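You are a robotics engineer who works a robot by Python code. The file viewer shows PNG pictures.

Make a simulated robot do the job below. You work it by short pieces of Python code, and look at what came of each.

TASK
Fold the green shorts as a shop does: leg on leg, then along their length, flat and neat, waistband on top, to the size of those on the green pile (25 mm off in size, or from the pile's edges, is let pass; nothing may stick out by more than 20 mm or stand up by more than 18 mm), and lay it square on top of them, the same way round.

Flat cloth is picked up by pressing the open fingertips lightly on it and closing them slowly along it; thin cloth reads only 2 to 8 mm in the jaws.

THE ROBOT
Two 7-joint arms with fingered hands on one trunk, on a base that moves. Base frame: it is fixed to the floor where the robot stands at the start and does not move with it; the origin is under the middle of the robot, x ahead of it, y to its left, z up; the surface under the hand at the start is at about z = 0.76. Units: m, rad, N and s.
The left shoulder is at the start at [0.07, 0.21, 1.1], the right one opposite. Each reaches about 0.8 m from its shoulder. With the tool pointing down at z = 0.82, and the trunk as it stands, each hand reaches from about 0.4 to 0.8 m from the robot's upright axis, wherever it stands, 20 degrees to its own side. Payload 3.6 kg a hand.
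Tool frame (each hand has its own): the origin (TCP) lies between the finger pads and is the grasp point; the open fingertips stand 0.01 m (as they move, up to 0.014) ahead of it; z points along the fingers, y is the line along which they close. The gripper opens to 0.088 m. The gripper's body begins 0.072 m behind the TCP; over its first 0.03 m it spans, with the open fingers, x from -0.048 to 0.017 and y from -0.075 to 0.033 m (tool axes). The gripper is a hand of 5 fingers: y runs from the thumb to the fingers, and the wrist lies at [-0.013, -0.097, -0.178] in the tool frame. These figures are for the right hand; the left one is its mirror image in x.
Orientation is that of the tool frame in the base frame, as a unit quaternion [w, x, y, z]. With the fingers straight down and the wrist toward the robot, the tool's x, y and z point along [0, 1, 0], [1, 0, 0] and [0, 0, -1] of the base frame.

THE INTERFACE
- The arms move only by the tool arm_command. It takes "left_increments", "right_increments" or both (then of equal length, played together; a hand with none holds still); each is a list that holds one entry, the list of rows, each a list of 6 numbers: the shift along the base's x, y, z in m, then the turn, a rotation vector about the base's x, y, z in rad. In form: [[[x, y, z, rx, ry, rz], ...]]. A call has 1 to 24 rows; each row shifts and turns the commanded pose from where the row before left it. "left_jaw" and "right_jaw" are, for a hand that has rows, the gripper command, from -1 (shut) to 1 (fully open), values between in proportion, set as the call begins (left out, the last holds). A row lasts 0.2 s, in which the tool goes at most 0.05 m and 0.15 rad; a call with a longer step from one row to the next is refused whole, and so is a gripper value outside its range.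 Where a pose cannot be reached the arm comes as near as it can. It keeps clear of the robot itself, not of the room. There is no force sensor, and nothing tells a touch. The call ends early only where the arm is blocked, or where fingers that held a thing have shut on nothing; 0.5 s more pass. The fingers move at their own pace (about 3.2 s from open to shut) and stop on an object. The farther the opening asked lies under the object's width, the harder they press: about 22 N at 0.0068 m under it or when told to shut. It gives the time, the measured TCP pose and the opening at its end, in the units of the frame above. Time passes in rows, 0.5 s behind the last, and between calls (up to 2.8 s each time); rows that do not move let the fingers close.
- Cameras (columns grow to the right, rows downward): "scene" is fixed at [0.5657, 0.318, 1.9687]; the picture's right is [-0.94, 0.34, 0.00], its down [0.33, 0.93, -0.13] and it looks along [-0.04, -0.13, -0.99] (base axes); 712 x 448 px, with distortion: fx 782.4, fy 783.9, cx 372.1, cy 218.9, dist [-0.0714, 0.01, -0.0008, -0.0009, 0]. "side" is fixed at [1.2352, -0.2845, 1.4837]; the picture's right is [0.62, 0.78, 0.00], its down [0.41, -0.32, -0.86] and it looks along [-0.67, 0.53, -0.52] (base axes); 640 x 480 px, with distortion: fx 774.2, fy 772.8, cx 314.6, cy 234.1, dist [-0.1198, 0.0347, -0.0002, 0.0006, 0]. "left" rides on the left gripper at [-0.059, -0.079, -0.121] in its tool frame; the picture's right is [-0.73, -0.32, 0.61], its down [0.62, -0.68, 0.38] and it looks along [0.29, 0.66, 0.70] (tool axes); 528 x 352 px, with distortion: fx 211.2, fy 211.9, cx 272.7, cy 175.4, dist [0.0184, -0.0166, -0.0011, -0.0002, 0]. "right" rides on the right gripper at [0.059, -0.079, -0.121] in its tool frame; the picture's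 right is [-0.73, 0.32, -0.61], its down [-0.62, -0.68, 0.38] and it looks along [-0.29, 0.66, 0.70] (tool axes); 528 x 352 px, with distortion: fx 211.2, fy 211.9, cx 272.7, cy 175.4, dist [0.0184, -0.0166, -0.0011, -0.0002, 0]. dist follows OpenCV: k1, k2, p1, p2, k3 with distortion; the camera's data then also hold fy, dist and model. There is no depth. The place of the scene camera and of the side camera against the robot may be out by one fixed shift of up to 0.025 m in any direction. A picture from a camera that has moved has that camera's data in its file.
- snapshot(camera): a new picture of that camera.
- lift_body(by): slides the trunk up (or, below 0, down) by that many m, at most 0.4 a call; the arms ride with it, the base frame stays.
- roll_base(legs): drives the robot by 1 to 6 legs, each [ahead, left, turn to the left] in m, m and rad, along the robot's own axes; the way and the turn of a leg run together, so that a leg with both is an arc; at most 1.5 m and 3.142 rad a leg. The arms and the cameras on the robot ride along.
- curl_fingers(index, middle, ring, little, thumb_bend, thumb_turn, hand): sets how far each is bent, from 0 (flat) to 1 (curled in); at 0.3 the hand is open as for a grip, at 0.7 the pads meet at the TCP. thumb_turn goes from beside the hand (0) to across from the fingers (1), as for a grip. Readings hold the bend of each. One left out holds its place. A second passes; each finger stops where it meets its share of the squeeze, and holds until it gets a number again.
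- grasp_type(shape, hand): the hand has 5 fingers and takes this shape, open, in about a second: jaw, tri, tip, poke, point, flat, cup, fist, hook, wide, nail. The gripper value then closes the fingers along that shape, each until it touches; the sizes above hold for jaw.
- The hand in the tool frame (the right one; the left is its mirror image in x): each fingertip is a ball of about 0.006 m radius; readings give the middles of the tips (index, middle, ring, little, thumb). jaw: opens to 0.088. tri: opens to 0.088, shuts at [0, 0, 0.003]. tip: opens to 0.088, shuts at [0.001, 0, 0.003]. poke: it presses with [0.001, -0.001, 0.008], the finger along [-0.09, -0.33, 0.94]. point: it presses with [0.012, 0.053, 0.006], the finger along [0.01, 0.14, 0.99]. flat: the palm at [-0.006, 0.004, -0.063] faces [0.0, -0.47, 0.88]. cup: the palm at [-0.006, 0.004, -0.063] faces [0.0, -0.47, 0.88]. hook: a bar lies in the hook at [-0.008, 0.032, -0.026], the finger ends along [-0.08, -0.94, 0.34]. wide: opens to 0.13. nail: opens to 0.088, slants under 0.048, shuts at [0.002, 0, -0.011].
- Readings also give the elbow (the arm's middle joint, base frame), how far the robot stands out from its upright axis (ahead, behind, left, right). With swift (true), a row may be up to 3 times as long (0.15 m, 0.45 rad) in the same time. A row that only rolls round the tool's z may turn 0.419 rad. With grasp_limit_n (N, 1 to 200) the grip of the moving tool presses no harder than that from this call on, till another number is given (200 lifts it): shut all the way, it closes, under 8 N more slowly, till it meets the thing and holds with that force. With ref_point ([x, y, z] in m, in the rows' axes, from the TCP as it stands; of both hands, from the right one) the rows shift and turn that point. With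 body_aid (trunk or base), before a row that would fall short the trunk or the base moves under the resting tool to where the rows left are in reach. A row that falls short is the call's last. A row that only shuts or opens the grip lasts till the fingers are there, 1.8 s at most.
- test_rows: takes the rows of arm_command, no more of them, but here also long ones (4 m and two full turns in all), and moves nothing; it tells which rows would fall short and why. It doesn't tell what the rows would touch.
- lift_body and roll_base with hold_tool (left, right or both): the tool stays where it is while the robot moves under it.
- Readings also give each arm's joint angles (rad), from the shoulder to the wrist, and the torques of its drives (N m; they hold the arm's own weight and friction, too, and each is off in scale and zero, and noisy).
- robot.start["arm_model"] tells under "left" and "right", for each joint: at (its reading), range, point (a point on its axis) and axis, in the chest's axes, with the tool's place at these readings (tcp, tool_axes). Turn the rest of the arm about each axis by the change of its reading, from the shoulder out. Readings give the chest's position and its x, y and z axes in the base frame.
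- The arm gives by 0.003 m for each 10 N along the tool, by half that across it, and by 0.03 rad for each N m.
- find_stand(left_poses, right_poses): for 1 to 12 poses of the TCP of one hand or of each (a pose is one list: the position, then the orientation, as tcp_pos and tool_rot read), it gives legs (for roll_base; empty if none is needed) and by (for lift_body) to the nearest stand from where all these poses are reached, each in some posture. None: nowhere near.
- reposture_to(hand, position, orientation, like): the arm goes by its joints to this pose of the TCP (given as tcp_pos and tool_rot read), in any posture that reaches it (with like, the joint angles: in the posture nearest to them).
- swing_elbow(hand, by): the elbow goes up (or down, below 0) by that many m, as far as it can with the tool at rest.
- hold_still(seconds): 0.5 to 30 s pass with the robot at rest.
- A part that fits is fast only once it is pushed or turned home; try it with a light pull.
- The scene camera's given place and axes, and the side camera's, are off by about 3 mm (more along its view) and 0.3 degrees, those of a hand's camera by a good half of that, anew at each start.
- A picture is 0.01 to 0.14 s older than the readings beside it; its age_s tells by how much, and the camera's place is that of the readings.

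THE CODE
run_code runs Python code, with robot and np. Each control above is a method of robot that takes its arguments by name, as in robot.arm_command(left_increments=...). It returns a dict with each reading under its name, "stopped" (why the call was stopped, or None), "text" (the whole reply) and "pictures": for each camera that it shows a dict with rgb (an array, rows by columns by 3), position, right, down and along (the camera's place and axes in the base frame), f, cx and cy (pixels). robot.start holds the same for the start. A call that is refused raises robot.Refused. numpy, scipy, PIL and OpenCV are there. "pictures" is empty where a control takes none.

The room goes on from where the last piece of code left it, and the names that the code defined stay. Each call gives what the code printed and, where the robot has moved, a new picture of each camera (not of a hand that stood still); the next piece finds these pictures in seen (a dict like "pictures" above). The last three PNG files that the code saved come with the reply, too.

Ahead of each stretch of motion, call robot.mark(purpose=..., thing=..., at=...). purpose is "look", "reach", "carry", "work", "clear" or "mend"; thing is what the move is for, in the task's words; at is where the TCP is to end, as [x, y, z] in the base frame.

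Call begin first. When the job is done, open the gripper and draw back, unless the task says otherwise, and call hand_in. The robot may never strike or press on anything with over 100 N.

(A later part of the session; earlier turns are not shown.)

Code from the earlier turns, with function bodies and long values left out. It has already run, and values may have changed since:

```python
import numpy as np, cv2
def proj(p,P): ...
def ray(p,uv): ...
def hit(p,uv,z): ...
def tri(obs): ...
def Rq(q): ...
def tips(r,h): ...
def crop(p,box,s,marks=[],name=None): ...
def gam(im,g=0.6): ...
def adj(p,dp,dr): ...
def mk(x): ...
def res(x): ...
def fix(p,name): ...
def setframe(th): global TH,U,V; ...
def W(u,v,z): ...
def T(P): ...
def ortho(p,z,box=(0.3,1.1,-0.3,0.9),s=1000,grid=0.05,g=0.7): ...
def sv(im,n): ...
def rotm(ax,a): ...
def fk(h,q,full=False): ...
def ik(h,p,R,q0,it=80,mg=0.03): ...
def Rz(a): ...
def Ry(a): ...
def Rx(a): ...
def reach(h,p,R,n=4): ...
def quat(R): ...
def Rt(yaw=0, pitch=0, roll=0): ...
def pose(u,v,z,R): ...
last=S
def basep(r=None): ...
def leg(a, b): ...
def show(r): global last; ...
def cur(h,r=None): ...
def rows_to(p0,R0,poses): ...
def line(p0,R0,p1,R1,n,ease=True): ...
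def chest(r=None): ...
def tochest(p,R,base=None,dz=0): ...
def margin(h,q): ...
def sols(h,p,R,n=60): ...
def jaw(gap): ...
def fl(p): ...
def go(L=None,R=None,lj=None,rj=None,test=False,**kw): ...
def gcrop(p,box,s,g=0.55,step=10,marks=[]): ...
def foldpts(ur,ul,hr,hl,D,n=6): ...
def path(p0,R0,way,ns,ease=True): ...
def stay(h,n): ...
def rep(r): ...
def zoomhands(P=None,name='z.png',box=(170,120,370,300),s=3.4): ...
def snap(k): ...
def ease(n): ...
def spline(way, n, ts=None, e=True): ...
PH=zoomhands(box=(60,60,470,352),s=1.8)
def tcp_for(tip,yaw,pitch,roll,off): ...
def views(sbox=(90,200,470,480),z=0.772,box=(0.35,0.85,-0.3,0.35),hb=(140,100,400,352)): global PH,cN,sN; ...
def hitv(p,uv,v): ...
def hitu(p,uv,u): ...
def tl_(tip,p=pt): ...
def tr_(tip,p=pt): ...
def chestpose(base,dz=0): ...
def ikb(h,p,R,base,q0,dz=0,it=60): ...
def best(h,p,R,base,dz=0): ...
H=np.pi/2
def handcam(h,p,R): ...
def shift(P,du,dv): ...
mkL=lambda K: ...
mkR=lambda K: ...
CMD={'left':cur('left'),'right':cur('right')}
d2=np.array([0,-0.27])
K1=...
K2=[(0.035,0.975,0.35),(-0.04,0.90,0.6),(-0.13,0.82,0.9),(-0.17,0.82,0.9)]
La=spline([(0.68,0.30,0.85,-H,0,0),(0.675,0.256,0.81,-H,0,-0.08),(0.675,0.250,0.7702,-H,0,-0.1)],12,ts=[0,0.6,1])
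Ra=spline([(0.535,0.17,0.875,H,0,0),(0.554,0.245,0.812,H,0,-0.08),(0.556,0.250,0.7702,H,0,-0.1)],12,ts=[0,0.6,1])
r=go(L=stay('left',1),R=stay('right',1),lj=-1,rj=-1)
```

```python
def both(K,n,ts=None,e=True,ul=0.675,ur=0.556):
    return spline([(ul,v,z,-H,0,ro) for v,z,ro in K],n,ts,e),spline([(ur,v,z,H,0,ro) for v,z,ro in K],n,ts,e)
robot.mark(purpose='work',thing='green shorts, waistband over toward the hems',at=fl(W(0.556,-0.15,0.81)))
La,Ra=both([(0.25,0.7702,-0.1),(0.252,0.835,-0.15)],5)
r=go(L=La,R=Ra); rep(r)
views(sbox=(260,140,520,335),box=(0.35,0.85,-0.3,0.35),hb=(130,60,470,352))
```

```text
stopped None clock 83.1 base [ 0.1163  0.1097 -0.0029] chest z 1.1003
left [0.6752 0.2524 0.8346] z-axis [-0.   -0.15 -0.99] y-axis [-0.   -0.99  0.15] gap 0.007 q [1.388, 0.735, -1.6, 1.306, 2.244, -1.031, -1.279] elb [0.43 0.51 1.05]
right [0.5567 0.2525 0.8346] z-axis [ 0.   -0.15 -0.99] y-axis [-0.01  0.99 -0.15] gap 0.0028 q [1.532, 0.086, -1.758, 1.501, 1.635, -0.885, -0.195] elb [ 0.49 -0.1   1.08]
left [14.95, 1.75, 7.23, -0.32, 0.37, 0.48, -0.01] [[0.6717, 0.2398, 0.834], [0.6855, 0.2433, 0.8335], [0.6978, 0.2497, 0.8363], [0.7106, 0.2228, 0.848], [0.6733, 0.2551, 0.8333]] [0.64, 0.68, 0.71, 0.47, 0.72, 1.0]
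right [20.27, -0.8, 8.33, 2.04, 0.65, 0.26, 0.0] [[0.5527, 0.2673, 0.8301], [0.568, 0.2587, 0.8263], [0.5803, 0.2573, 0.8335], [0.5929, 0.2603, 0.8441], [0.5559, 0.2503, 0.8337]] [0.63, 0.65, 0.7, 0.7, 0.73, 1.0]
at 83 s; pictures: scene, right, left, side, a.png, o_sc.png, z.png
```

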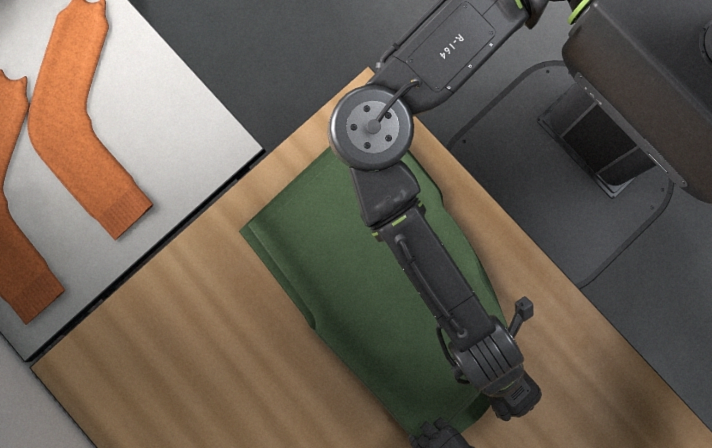

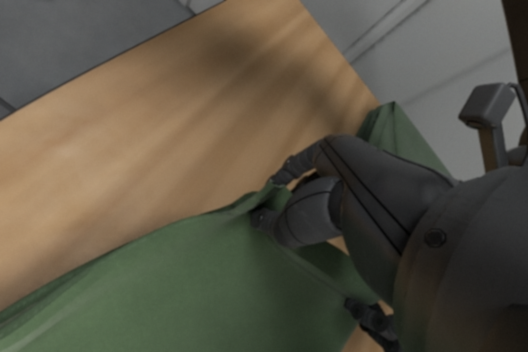

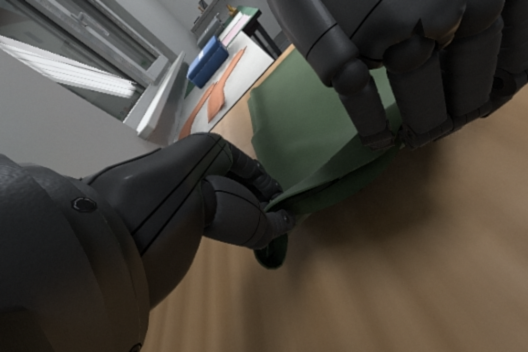

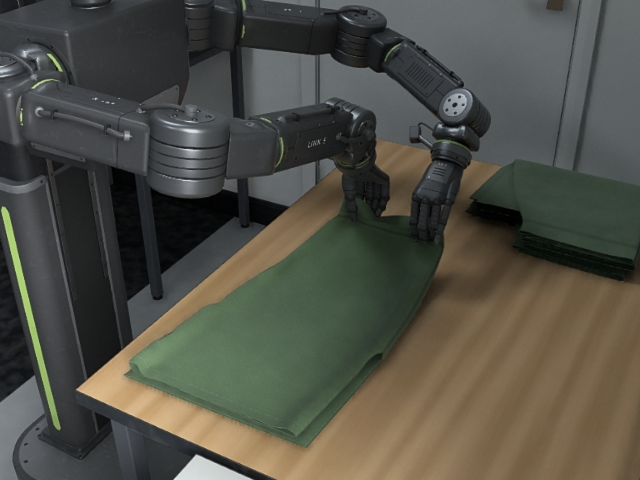

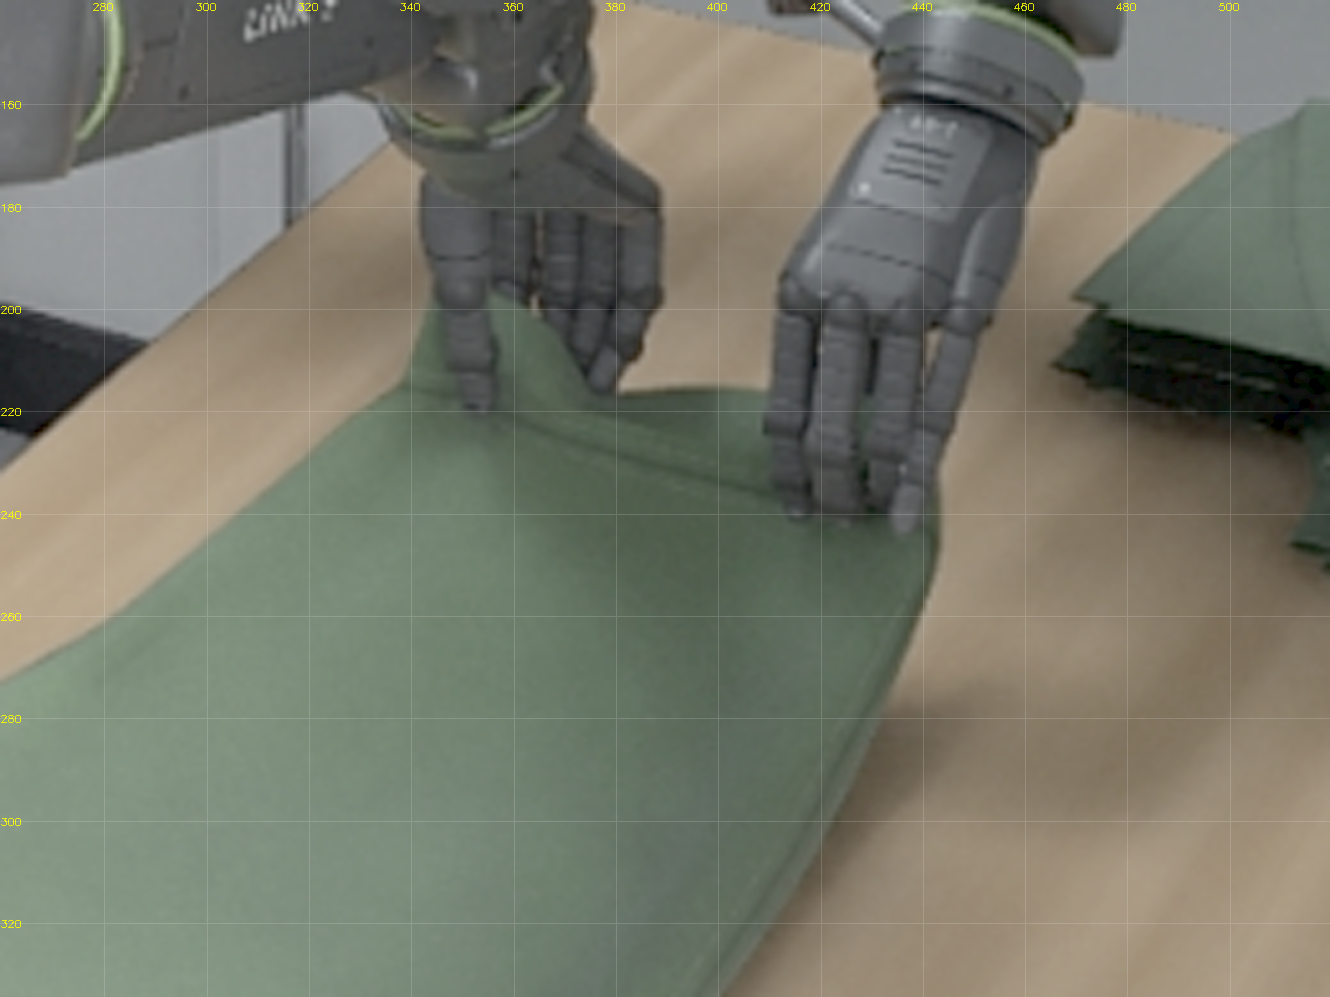

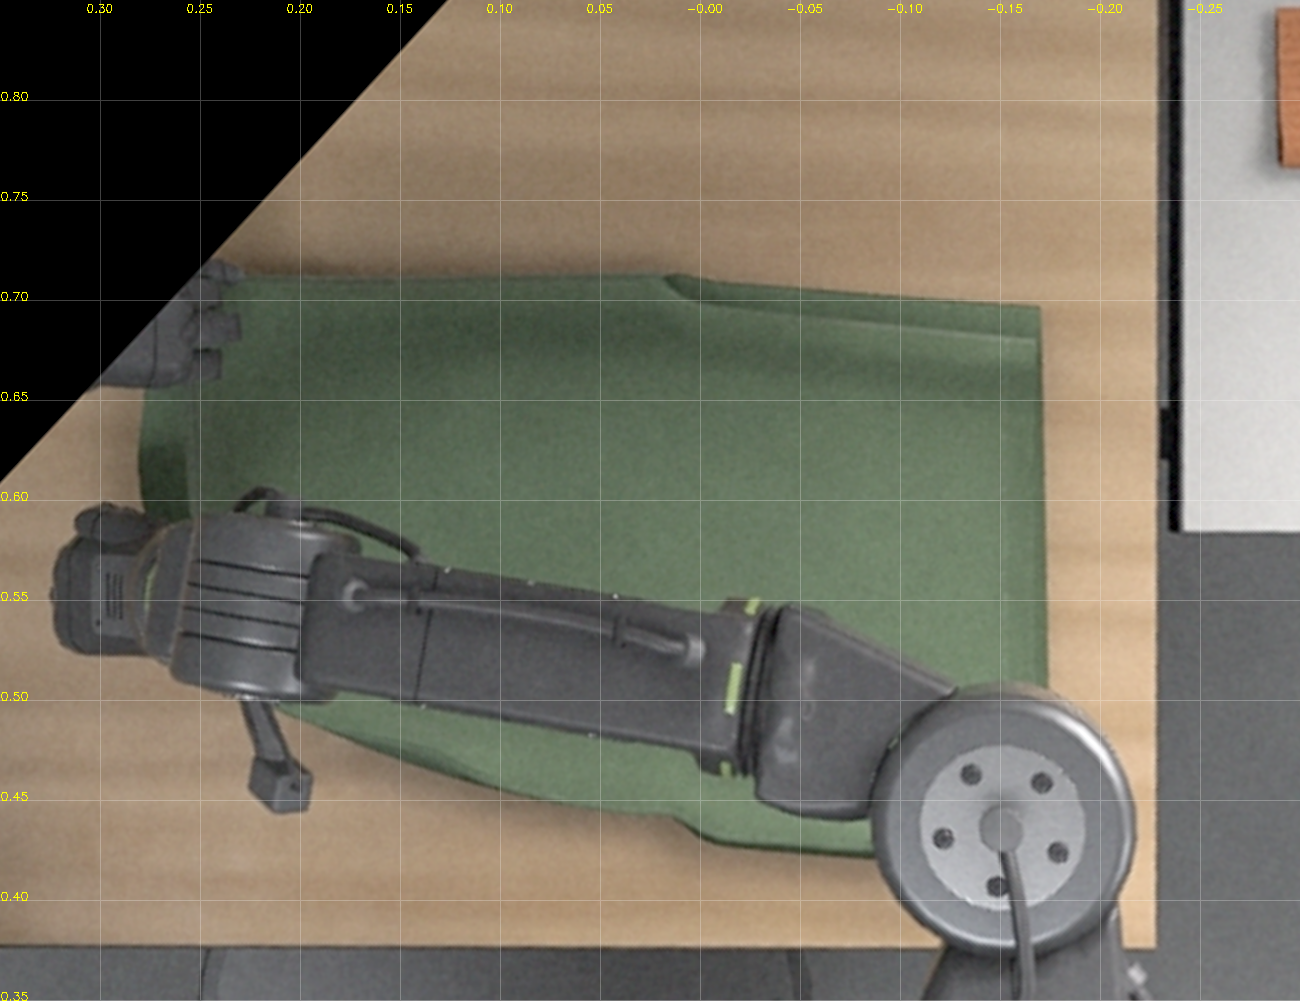

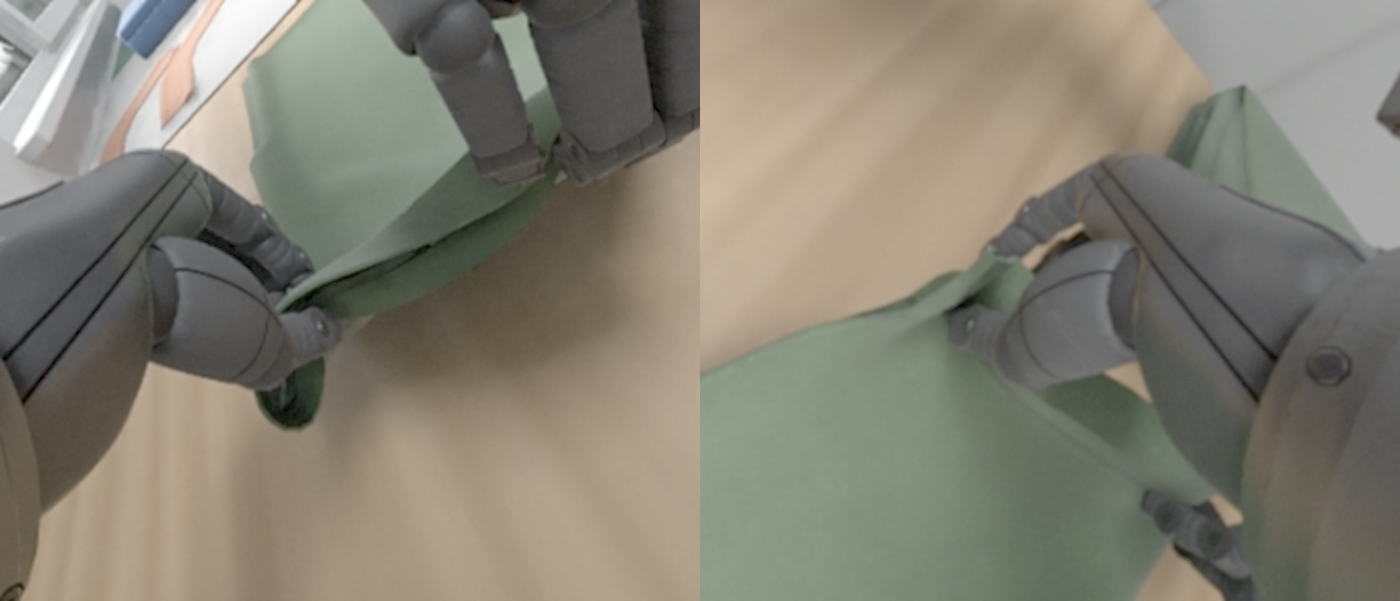

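```python
La,Ra=both([(0.252,0.835,-0.15),(0.252,0.92,-0.15),(0.185,0.975,0),(0.10,0.99,0.2),(0.045,0.952,0.38)],18,ts=[0,0.27,0.54,0.79,1])
t=go(L=La,R=Ra,test=True)
if 'every row' in t['text']:
    r=go(L=La,R=Ra); rep(r)
    views(sbox=(100,130,480,450),box=(0.35,0.85,-0.3,0.35),hb=(100,0,528,352))
```

```text
every row is in reach
left fingertips at the last pose, as now bent (base frame): [[0.604, 0.296, 0.944], [0.616, 0.304, 0.946], [0.626, 0.313, 0.951], [0.65, 0.291, 0.948], [0.6, 0.309, 0.952]]
right fingertips at the last pose, as now bent (base frame): [[0.484, 0.273, 0.956], [0.5, 0.273, 0.948], [0.513, 0.274, 0.954], [0.526, 0.277, 0.964], [0.493, 0.258, 0.95]]
stopped None clock 87.7 base [ 0.1163  0.1097 -0.0029] chest z 1.0994
left [0.6752 0.0427 0.9517] z-axis [ 0.    0.37 -0.93] y-axis [-0.   -0.93 -0.37] gap 0.0067 q [1.785, -0.03, -1.785, 0.927, 2.04, -1.314, -0.674] elb [0.49 0.28 1.16]
right [0.5571 0.0428 0.9517] z-axis [ 0.    0.37 -0.93] y-axis [0.   0.93 0.37] gap 0.0021 q [1.321, 0.972, -1.318, 1.972, 2.14, -0.85, -0.829] elb [ 0.38 -0.34  1.06]
left [15.66, 2.18, 5.05, -2.89, -0.53, 0.61, -0.12] [[0.6717, 0.0322, 0.9448], [0.6855, 0.0354, 0.9462], [0.6974, 0.0392, 0.9523], [0.7107, 0.0092, 0.9479], [0.6734, 0.0458, 0.9519]] [0.65, 0.68, 0.72, 0.46, 0.72, 1.0]
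right [14.92, 0.73, 7.44, 3.75, 1.19, -0.15, 0.06] [[0.5514, 0.0581, 0.9562], [0.5674, 0.0535, 0.9474], [0.581, 0.0479, 0.9527], [0.5933, 0.0444, 0.9638], [0.555, 0.0415, 0.9504]] [0.62, 0.64, 0.7, 0.71, 0.74, 1.0]
at 88 s; pictures: scene, right, left, side, a.png, o_sc.png, z.png
```

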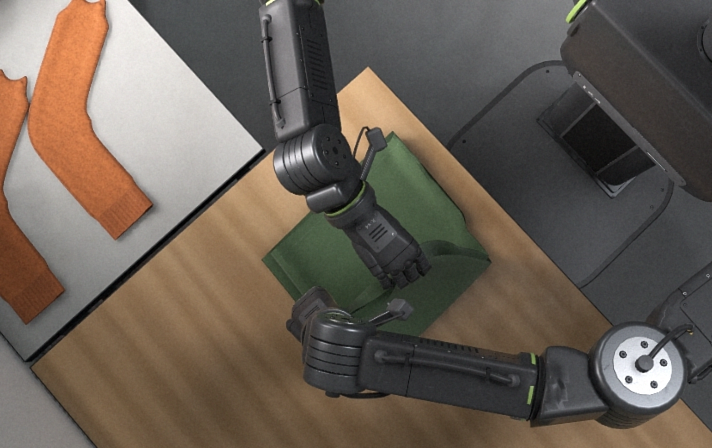

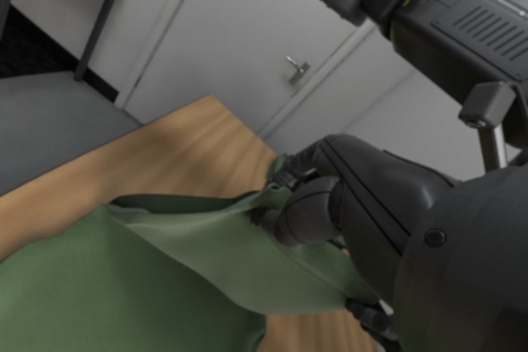

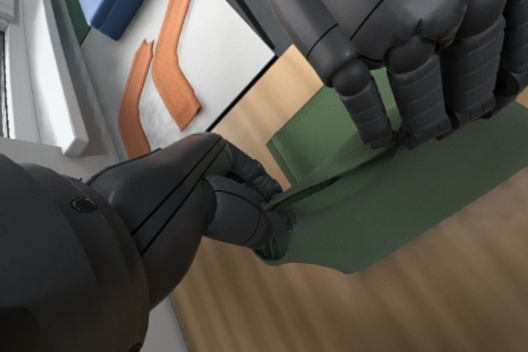

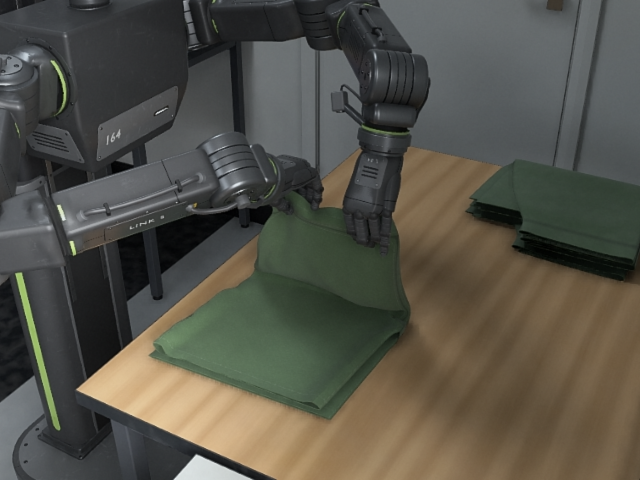

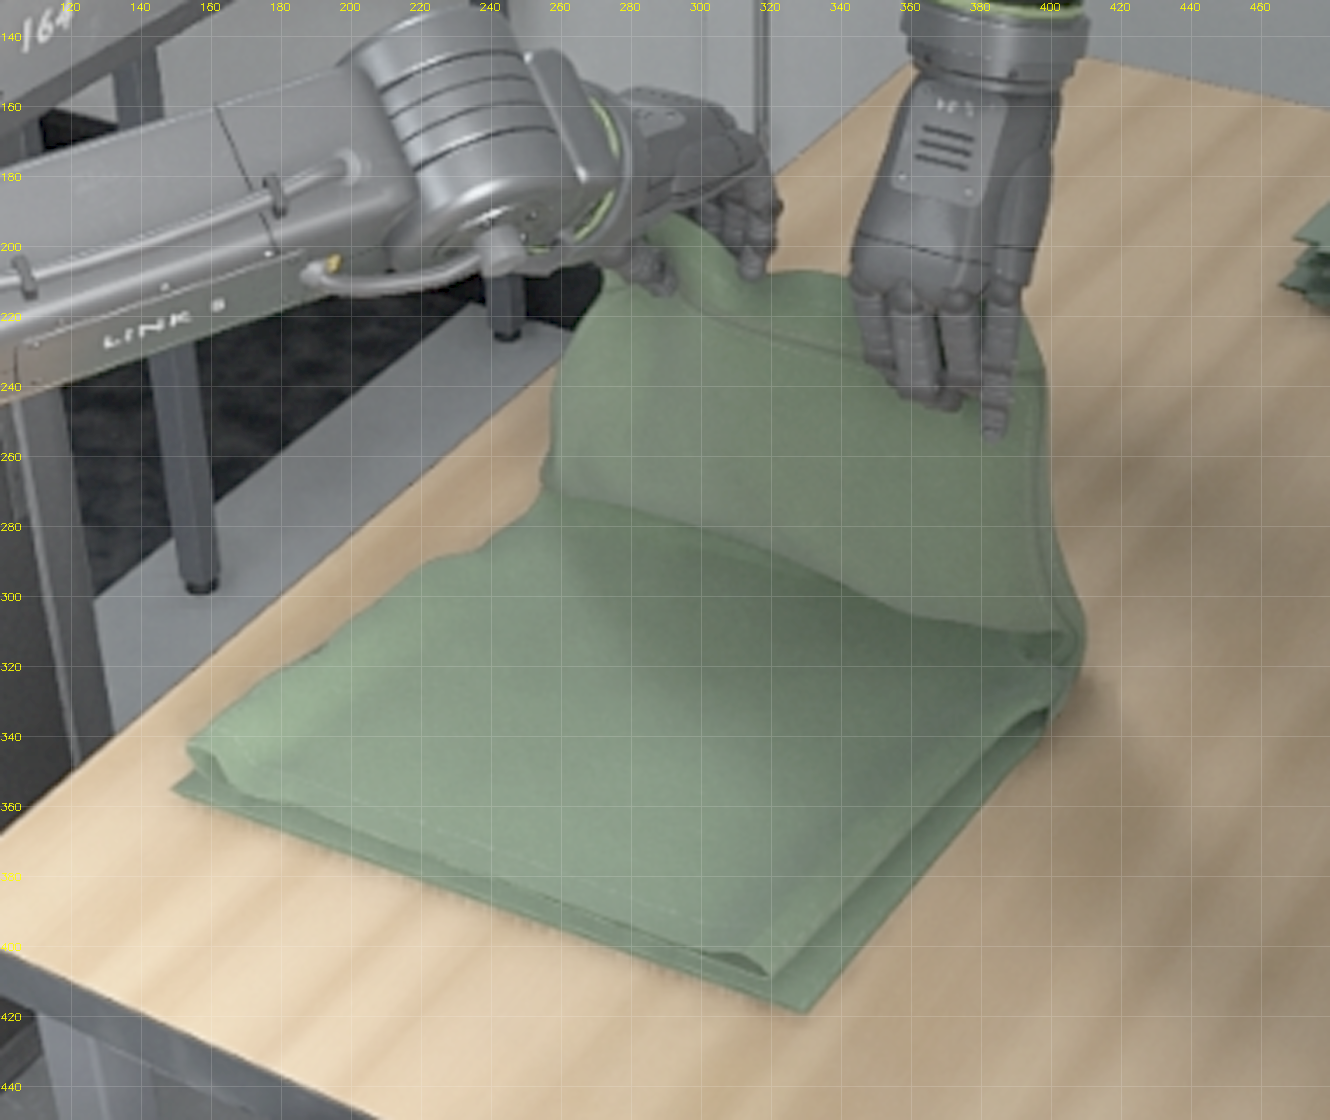

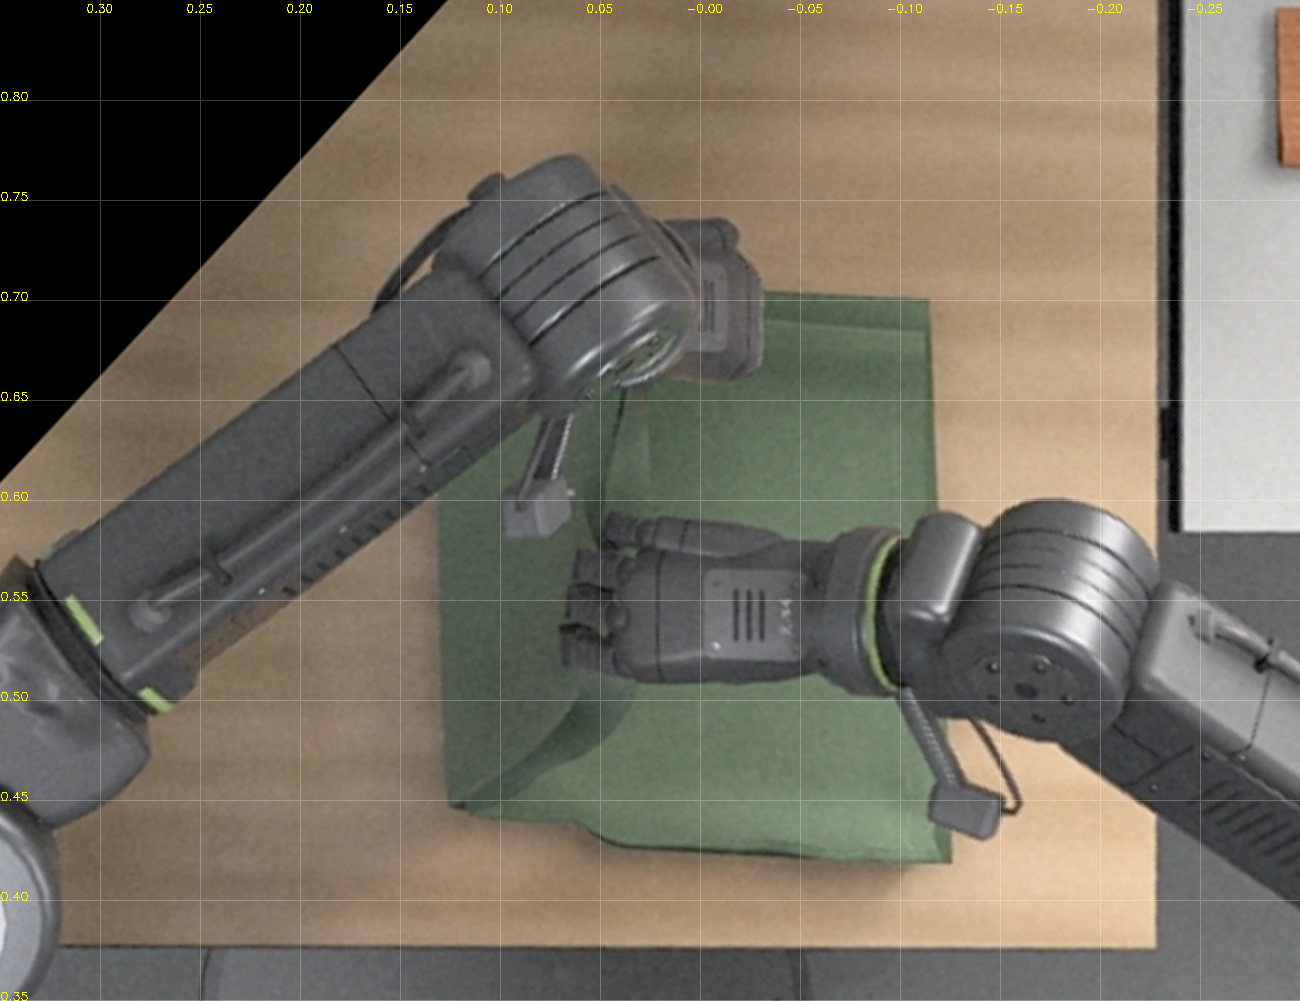

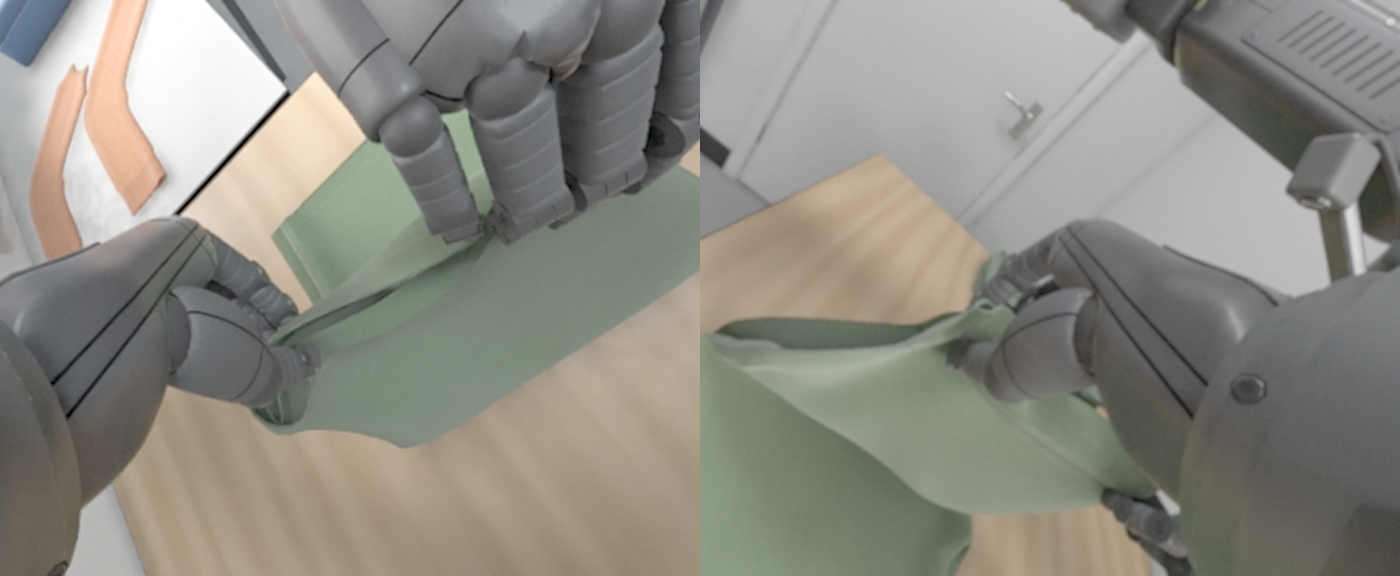

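```python
b=basep(); r=robot.roll_base(legs=[leg(b,(0.114,-0.15,0))],hold_tool='both'); show(r)
CMD={'left':cur('left'),'right':cur('right')}
def both2(K,n,ts=None,e=True):
    # K rows: du,v,z,roll ; small skew of the left hand follows the hem line
    return spline([(0.675+du,v+sk,z,-H+yw,0,ro) for du,v,z,ro,sk,yw in K],n,ts,e),spline([(0.556+du,v,z,H+yw,0,ro) for du,v,z,ro,sk,yw in K],n,ts,e)
K=[(0,0.043,0.952,0.38,0,0),(0.006,-0.045,0.90,0.6,0.003,0.02),(0.012,-0.125,0.84,0.85,0.006,0.05)]
La,Ra=both2(K,13)
Lx,Rx_=both2([K[-1],(0.014,-0.165,0.82,0.9,0.007,0.05)],2)
t=go(L=La+Lx,R=Ra+Rx_,test=True)
```

```text
stopped None clock 93.4 base [ 0.1166 -0.1463  0.0031] chest z 1.0993
left [0.6758 0.0453 0.9517] z-axis [-0.    0.37 -0.93] y-axis [-0.   -0.93 -0.37] gap 0.0067 q [1.834, 0.651, -1.822, 1.356, 2.005, -1.363, -0.927] elb [0.44 0.23 1.16]
right [0.558  0.0448 0.9516] z-axis [-0.    0.37 -0.93] y-axis [-0.    0.93  0.37] gap 0.0021 q [1.51, 0.222, -1.552, 1.628, 1.768, -0.572, -0.304] elb [ 0.49 -0.4   1.08]
every row is in reach
left fingertips at the last pose, as now bent (base frame): [[0.695, 0.119, 0.809], [0.707, 0.126, 0.813], [0.718, 0.131, 0.82], [0.741, 0.115, 0.802], [0.693, 0.126, 0.822]]
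right fingertips at the last pose, as now bent (base frame): [[0.579, 0.08, 0.832], [0.593, 0.086, 0.822], [0.608, 0.085, 0.825], [0.623, 0.083, 0.833], [0.587, 0.071, 0.818]]
at 93 s; pictures: scene, side
```

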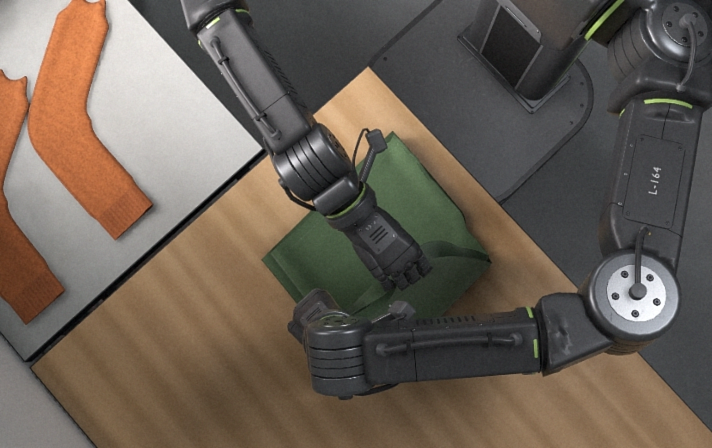

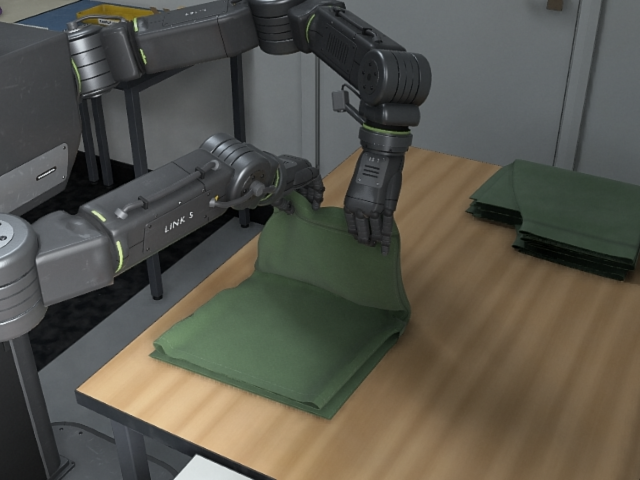

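```python
K=[(0,0.045,0.952,0.38,0,0),(0.006,-0.04,0.90,0.6,0.002,0.015),(0.012,-0.12,0.842,0.85,0.003,0.03)]
La,Ra=both2(K,13)
r=go(L=La,R=Ra); rep(r)
views(sbox=(100,200,440,450),z=0.785,box=(0.35,0.8,-0.3,0.25),hb=(100,0,528,352))
```

```text
stopped None clock 96.7 base [ 0.1166 -0.1462  0.0031] chest z 1.099
left [ 0.6859 -0.1199  0.8425] z-axis [-0.    0.75 -0.66] y-axis [ 0.03 -0.66 -0.75] gap 0.0066 q [1.66, -0.106, -2.072, 0.84, 1.841, -1.407, -0.658] elb [0.49 0.01 1.11]
right [ 0.5683 -0.1226  0.8426] z-axis [ 0.    0.75 -0.66] y-axis [-0.03  0.66  0.75] gap 0.0022 q [0.677, 0.623, -0.993, 1.655, 2.334, -0.773, -1.503] elb [ 0.37 -0.52  0.9 ]
left [16.02, 0.77, 3.99, -3.65, -0.81, 0.35, -0.1] [[0.6828, -0.1263, 0.8315], [0.6965, -0.1237, 0.8345], [0.7082, -0.1229, 0.842], [0.7225, -0.1473, 0.8248], [0.6839, -0.1174, 0.844]] [0.65, 0.68, 0.72, 0.46, 0.72, 1.0]
right [15.35, 1.19, 4.83, 7.46, 1.0, -0.63, 0.07] [[0.5628, -0.1092, 0.8531], [0.5782, -0.1108, 0.8439], [0.592, -0.1179, 0.8464], [0.6042, -0.1258, 0.855], [0.5658, -0.1221, 0.8418]] [0.61, 0.64, 0.7, 0.71, 0.75, 1.0]
at 97 s; pictures: scene, right, left, side, a.png, o_sc.png, z.png
```

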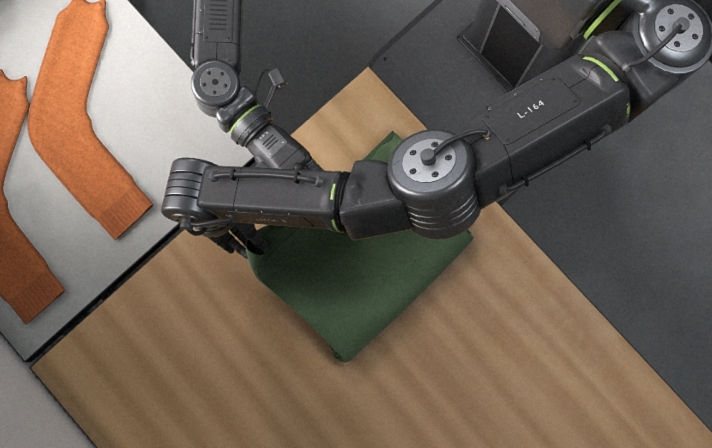

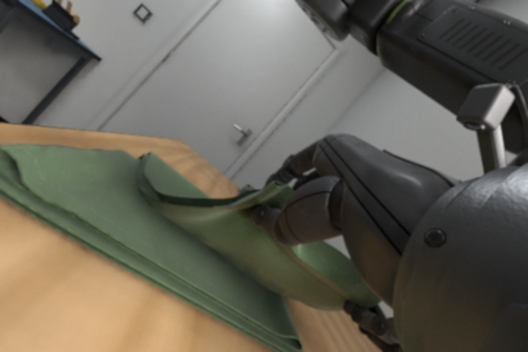

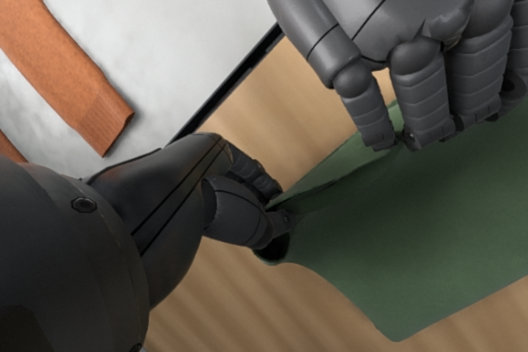

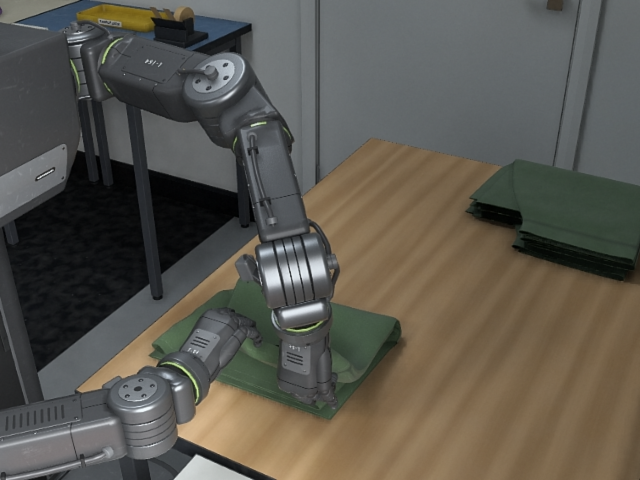

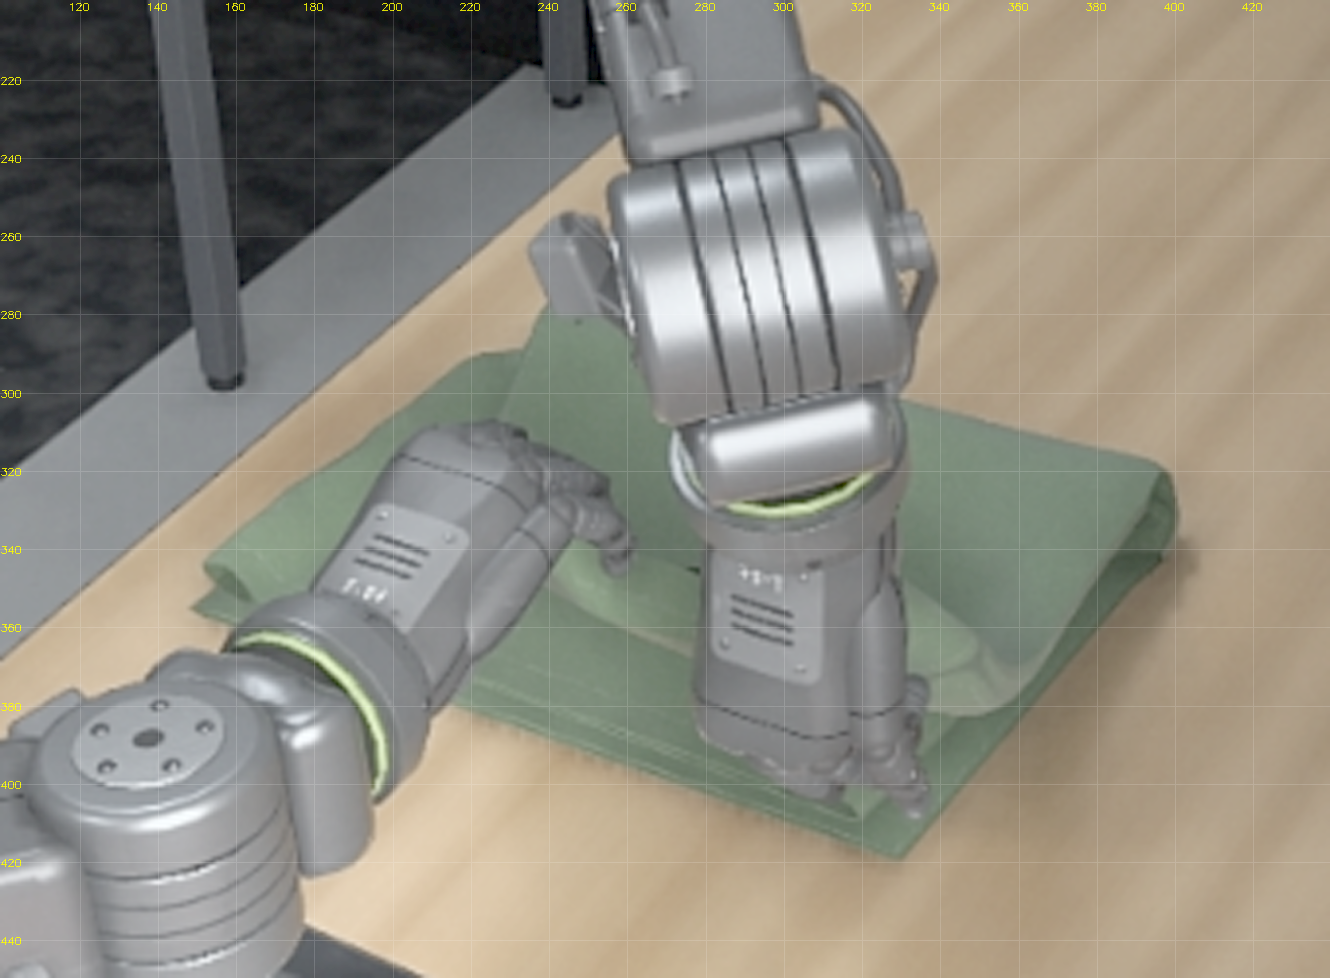

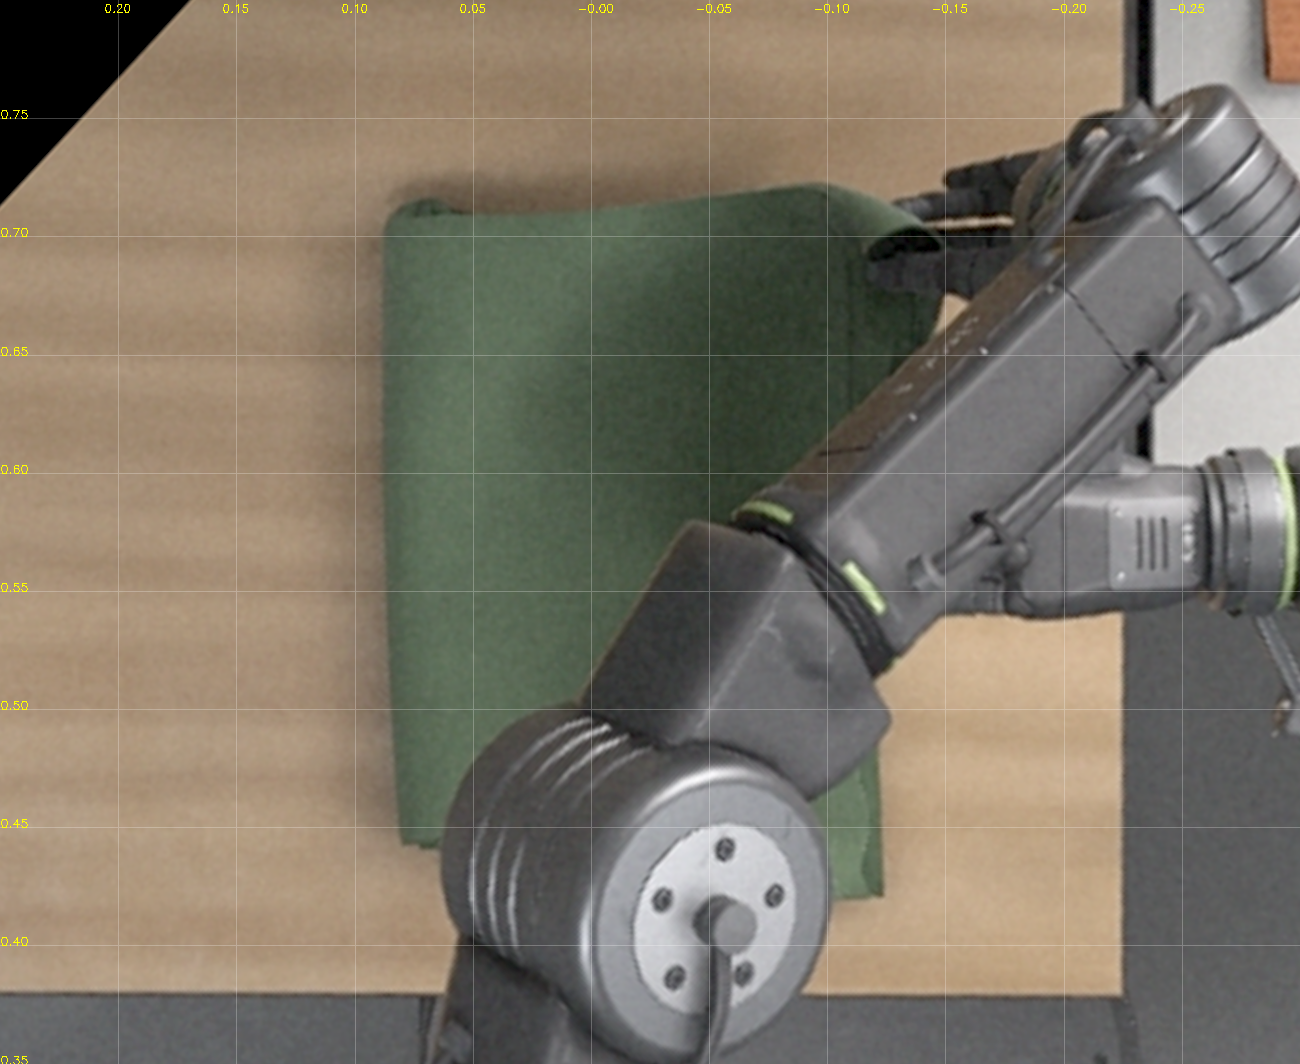

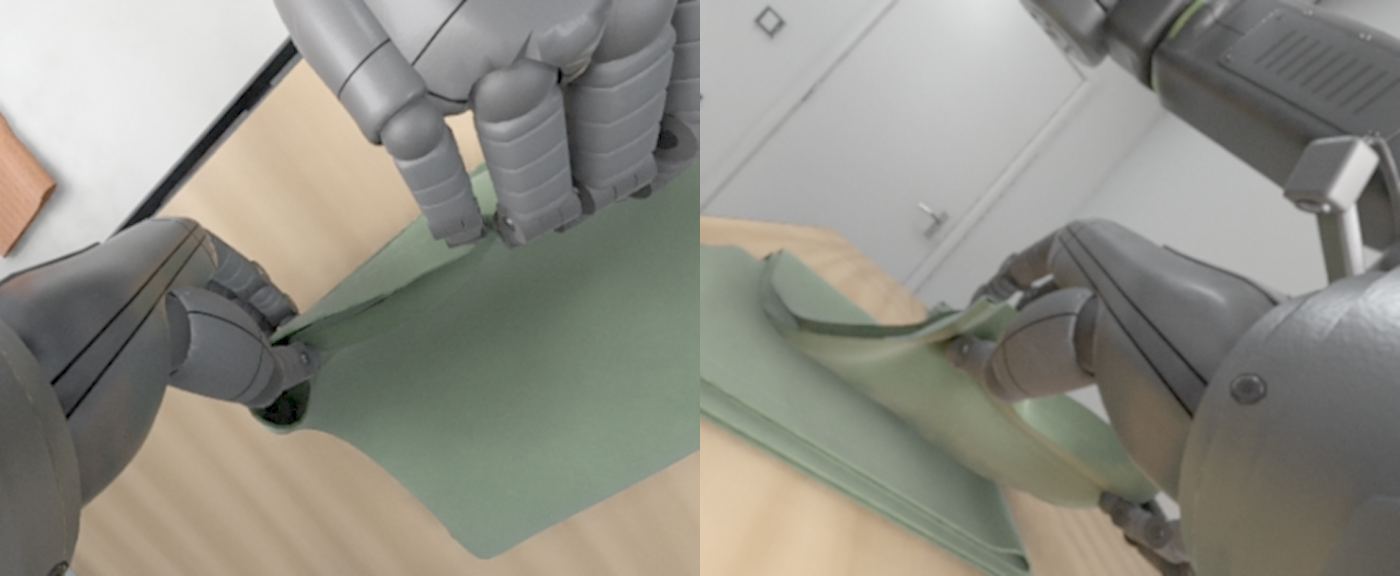

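```python
K=[(0.012,-0.12,0.842,0.85,0.003,0.03),(0.013,-0.162,0.808,0.85,0.003,0.03)]
La,Ra=both2(K,6)
t=go(L=La,R=Ra,test=True)
if 'every row' in t['text']:
    r=go(L=La,R=Ra); rep(r)
    views(sbox=(100,230,440,480),z=0.785,box=(0.35,0.8,-0.3,0.25),hb=(0,60,428,352))
```

```text
every row is in reach
left fingertips at the last pose, as now bent (base frame): [[0.694, 0.117, 0.797], [0.706, 0.123, 0.8], [0.718, 0.13, 0.808], [0.74, 0.112, 0.79], [0.692, 0.125, 0.81]]
right fingertips at the last pose, as now bent (base frame): [[0.576, 0.084, 0.819], [0.591, 0.089, 0.809], [0.606, 0.087, 0.812], [0.62, 0.086, 0.82], [0.584, 0.074, 0.808]]
stopped None clock 98.6 base [ 0.1166 -0.1462  0.0031] chest z 1.099
left [ 0.6877 -0.1625  0.8084] z-axis [-0.    0.75 -0.66] y-axis [ 0.03 -0.66 -0.75] gap 0.0066 q [1.503, -0.333, -2.089, 0.447, 1.833, -1.429, -0.778] elb [ 0.47 -0.06  1.07]
right [ 0.5694 -0.1645  0.8085] z-axis [ 0.01  0.75 -0.66] y-axis [-0.03  0.66  0.75] gap 0.0022 q [0.583, 0.66, -0.918, 1.573, 2.381, -0.897, -1.632] elb [ 0.34 -0.53  0.9 ]
left [15.98, 0.12, 1.89, -3.62, -0.72, 0.64, -0.15] [[0.6846, -0.1688, 0.7974], [0.6983, -0.1662, 0.8004], [0.71, -0.1654, 0.8079], [0.7243, -0.1898, 0.7906], [0.6857, -0.1599, 0.8099]] [0.65, 0.68, 0.72, 0.46, 0.72, 1.0]
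right [12.58, 2.18, 4.1, 7.26, 0.86, -0.86, 0.05] [[0.5639, -0.1511, 0.819], [0.5794, -0.1528, 0.8098], [0.5932, -0.1599, 0.8123], [0.6054, -0.1678, 0.821], [0.5669, -0.164, 0.8077]] [0.61, 0.64, 0.7, 0.71, 0.75, 1.0]
at 99 s; pictures: scene, right, left, side, a.png, o_sc.png, z.png
```

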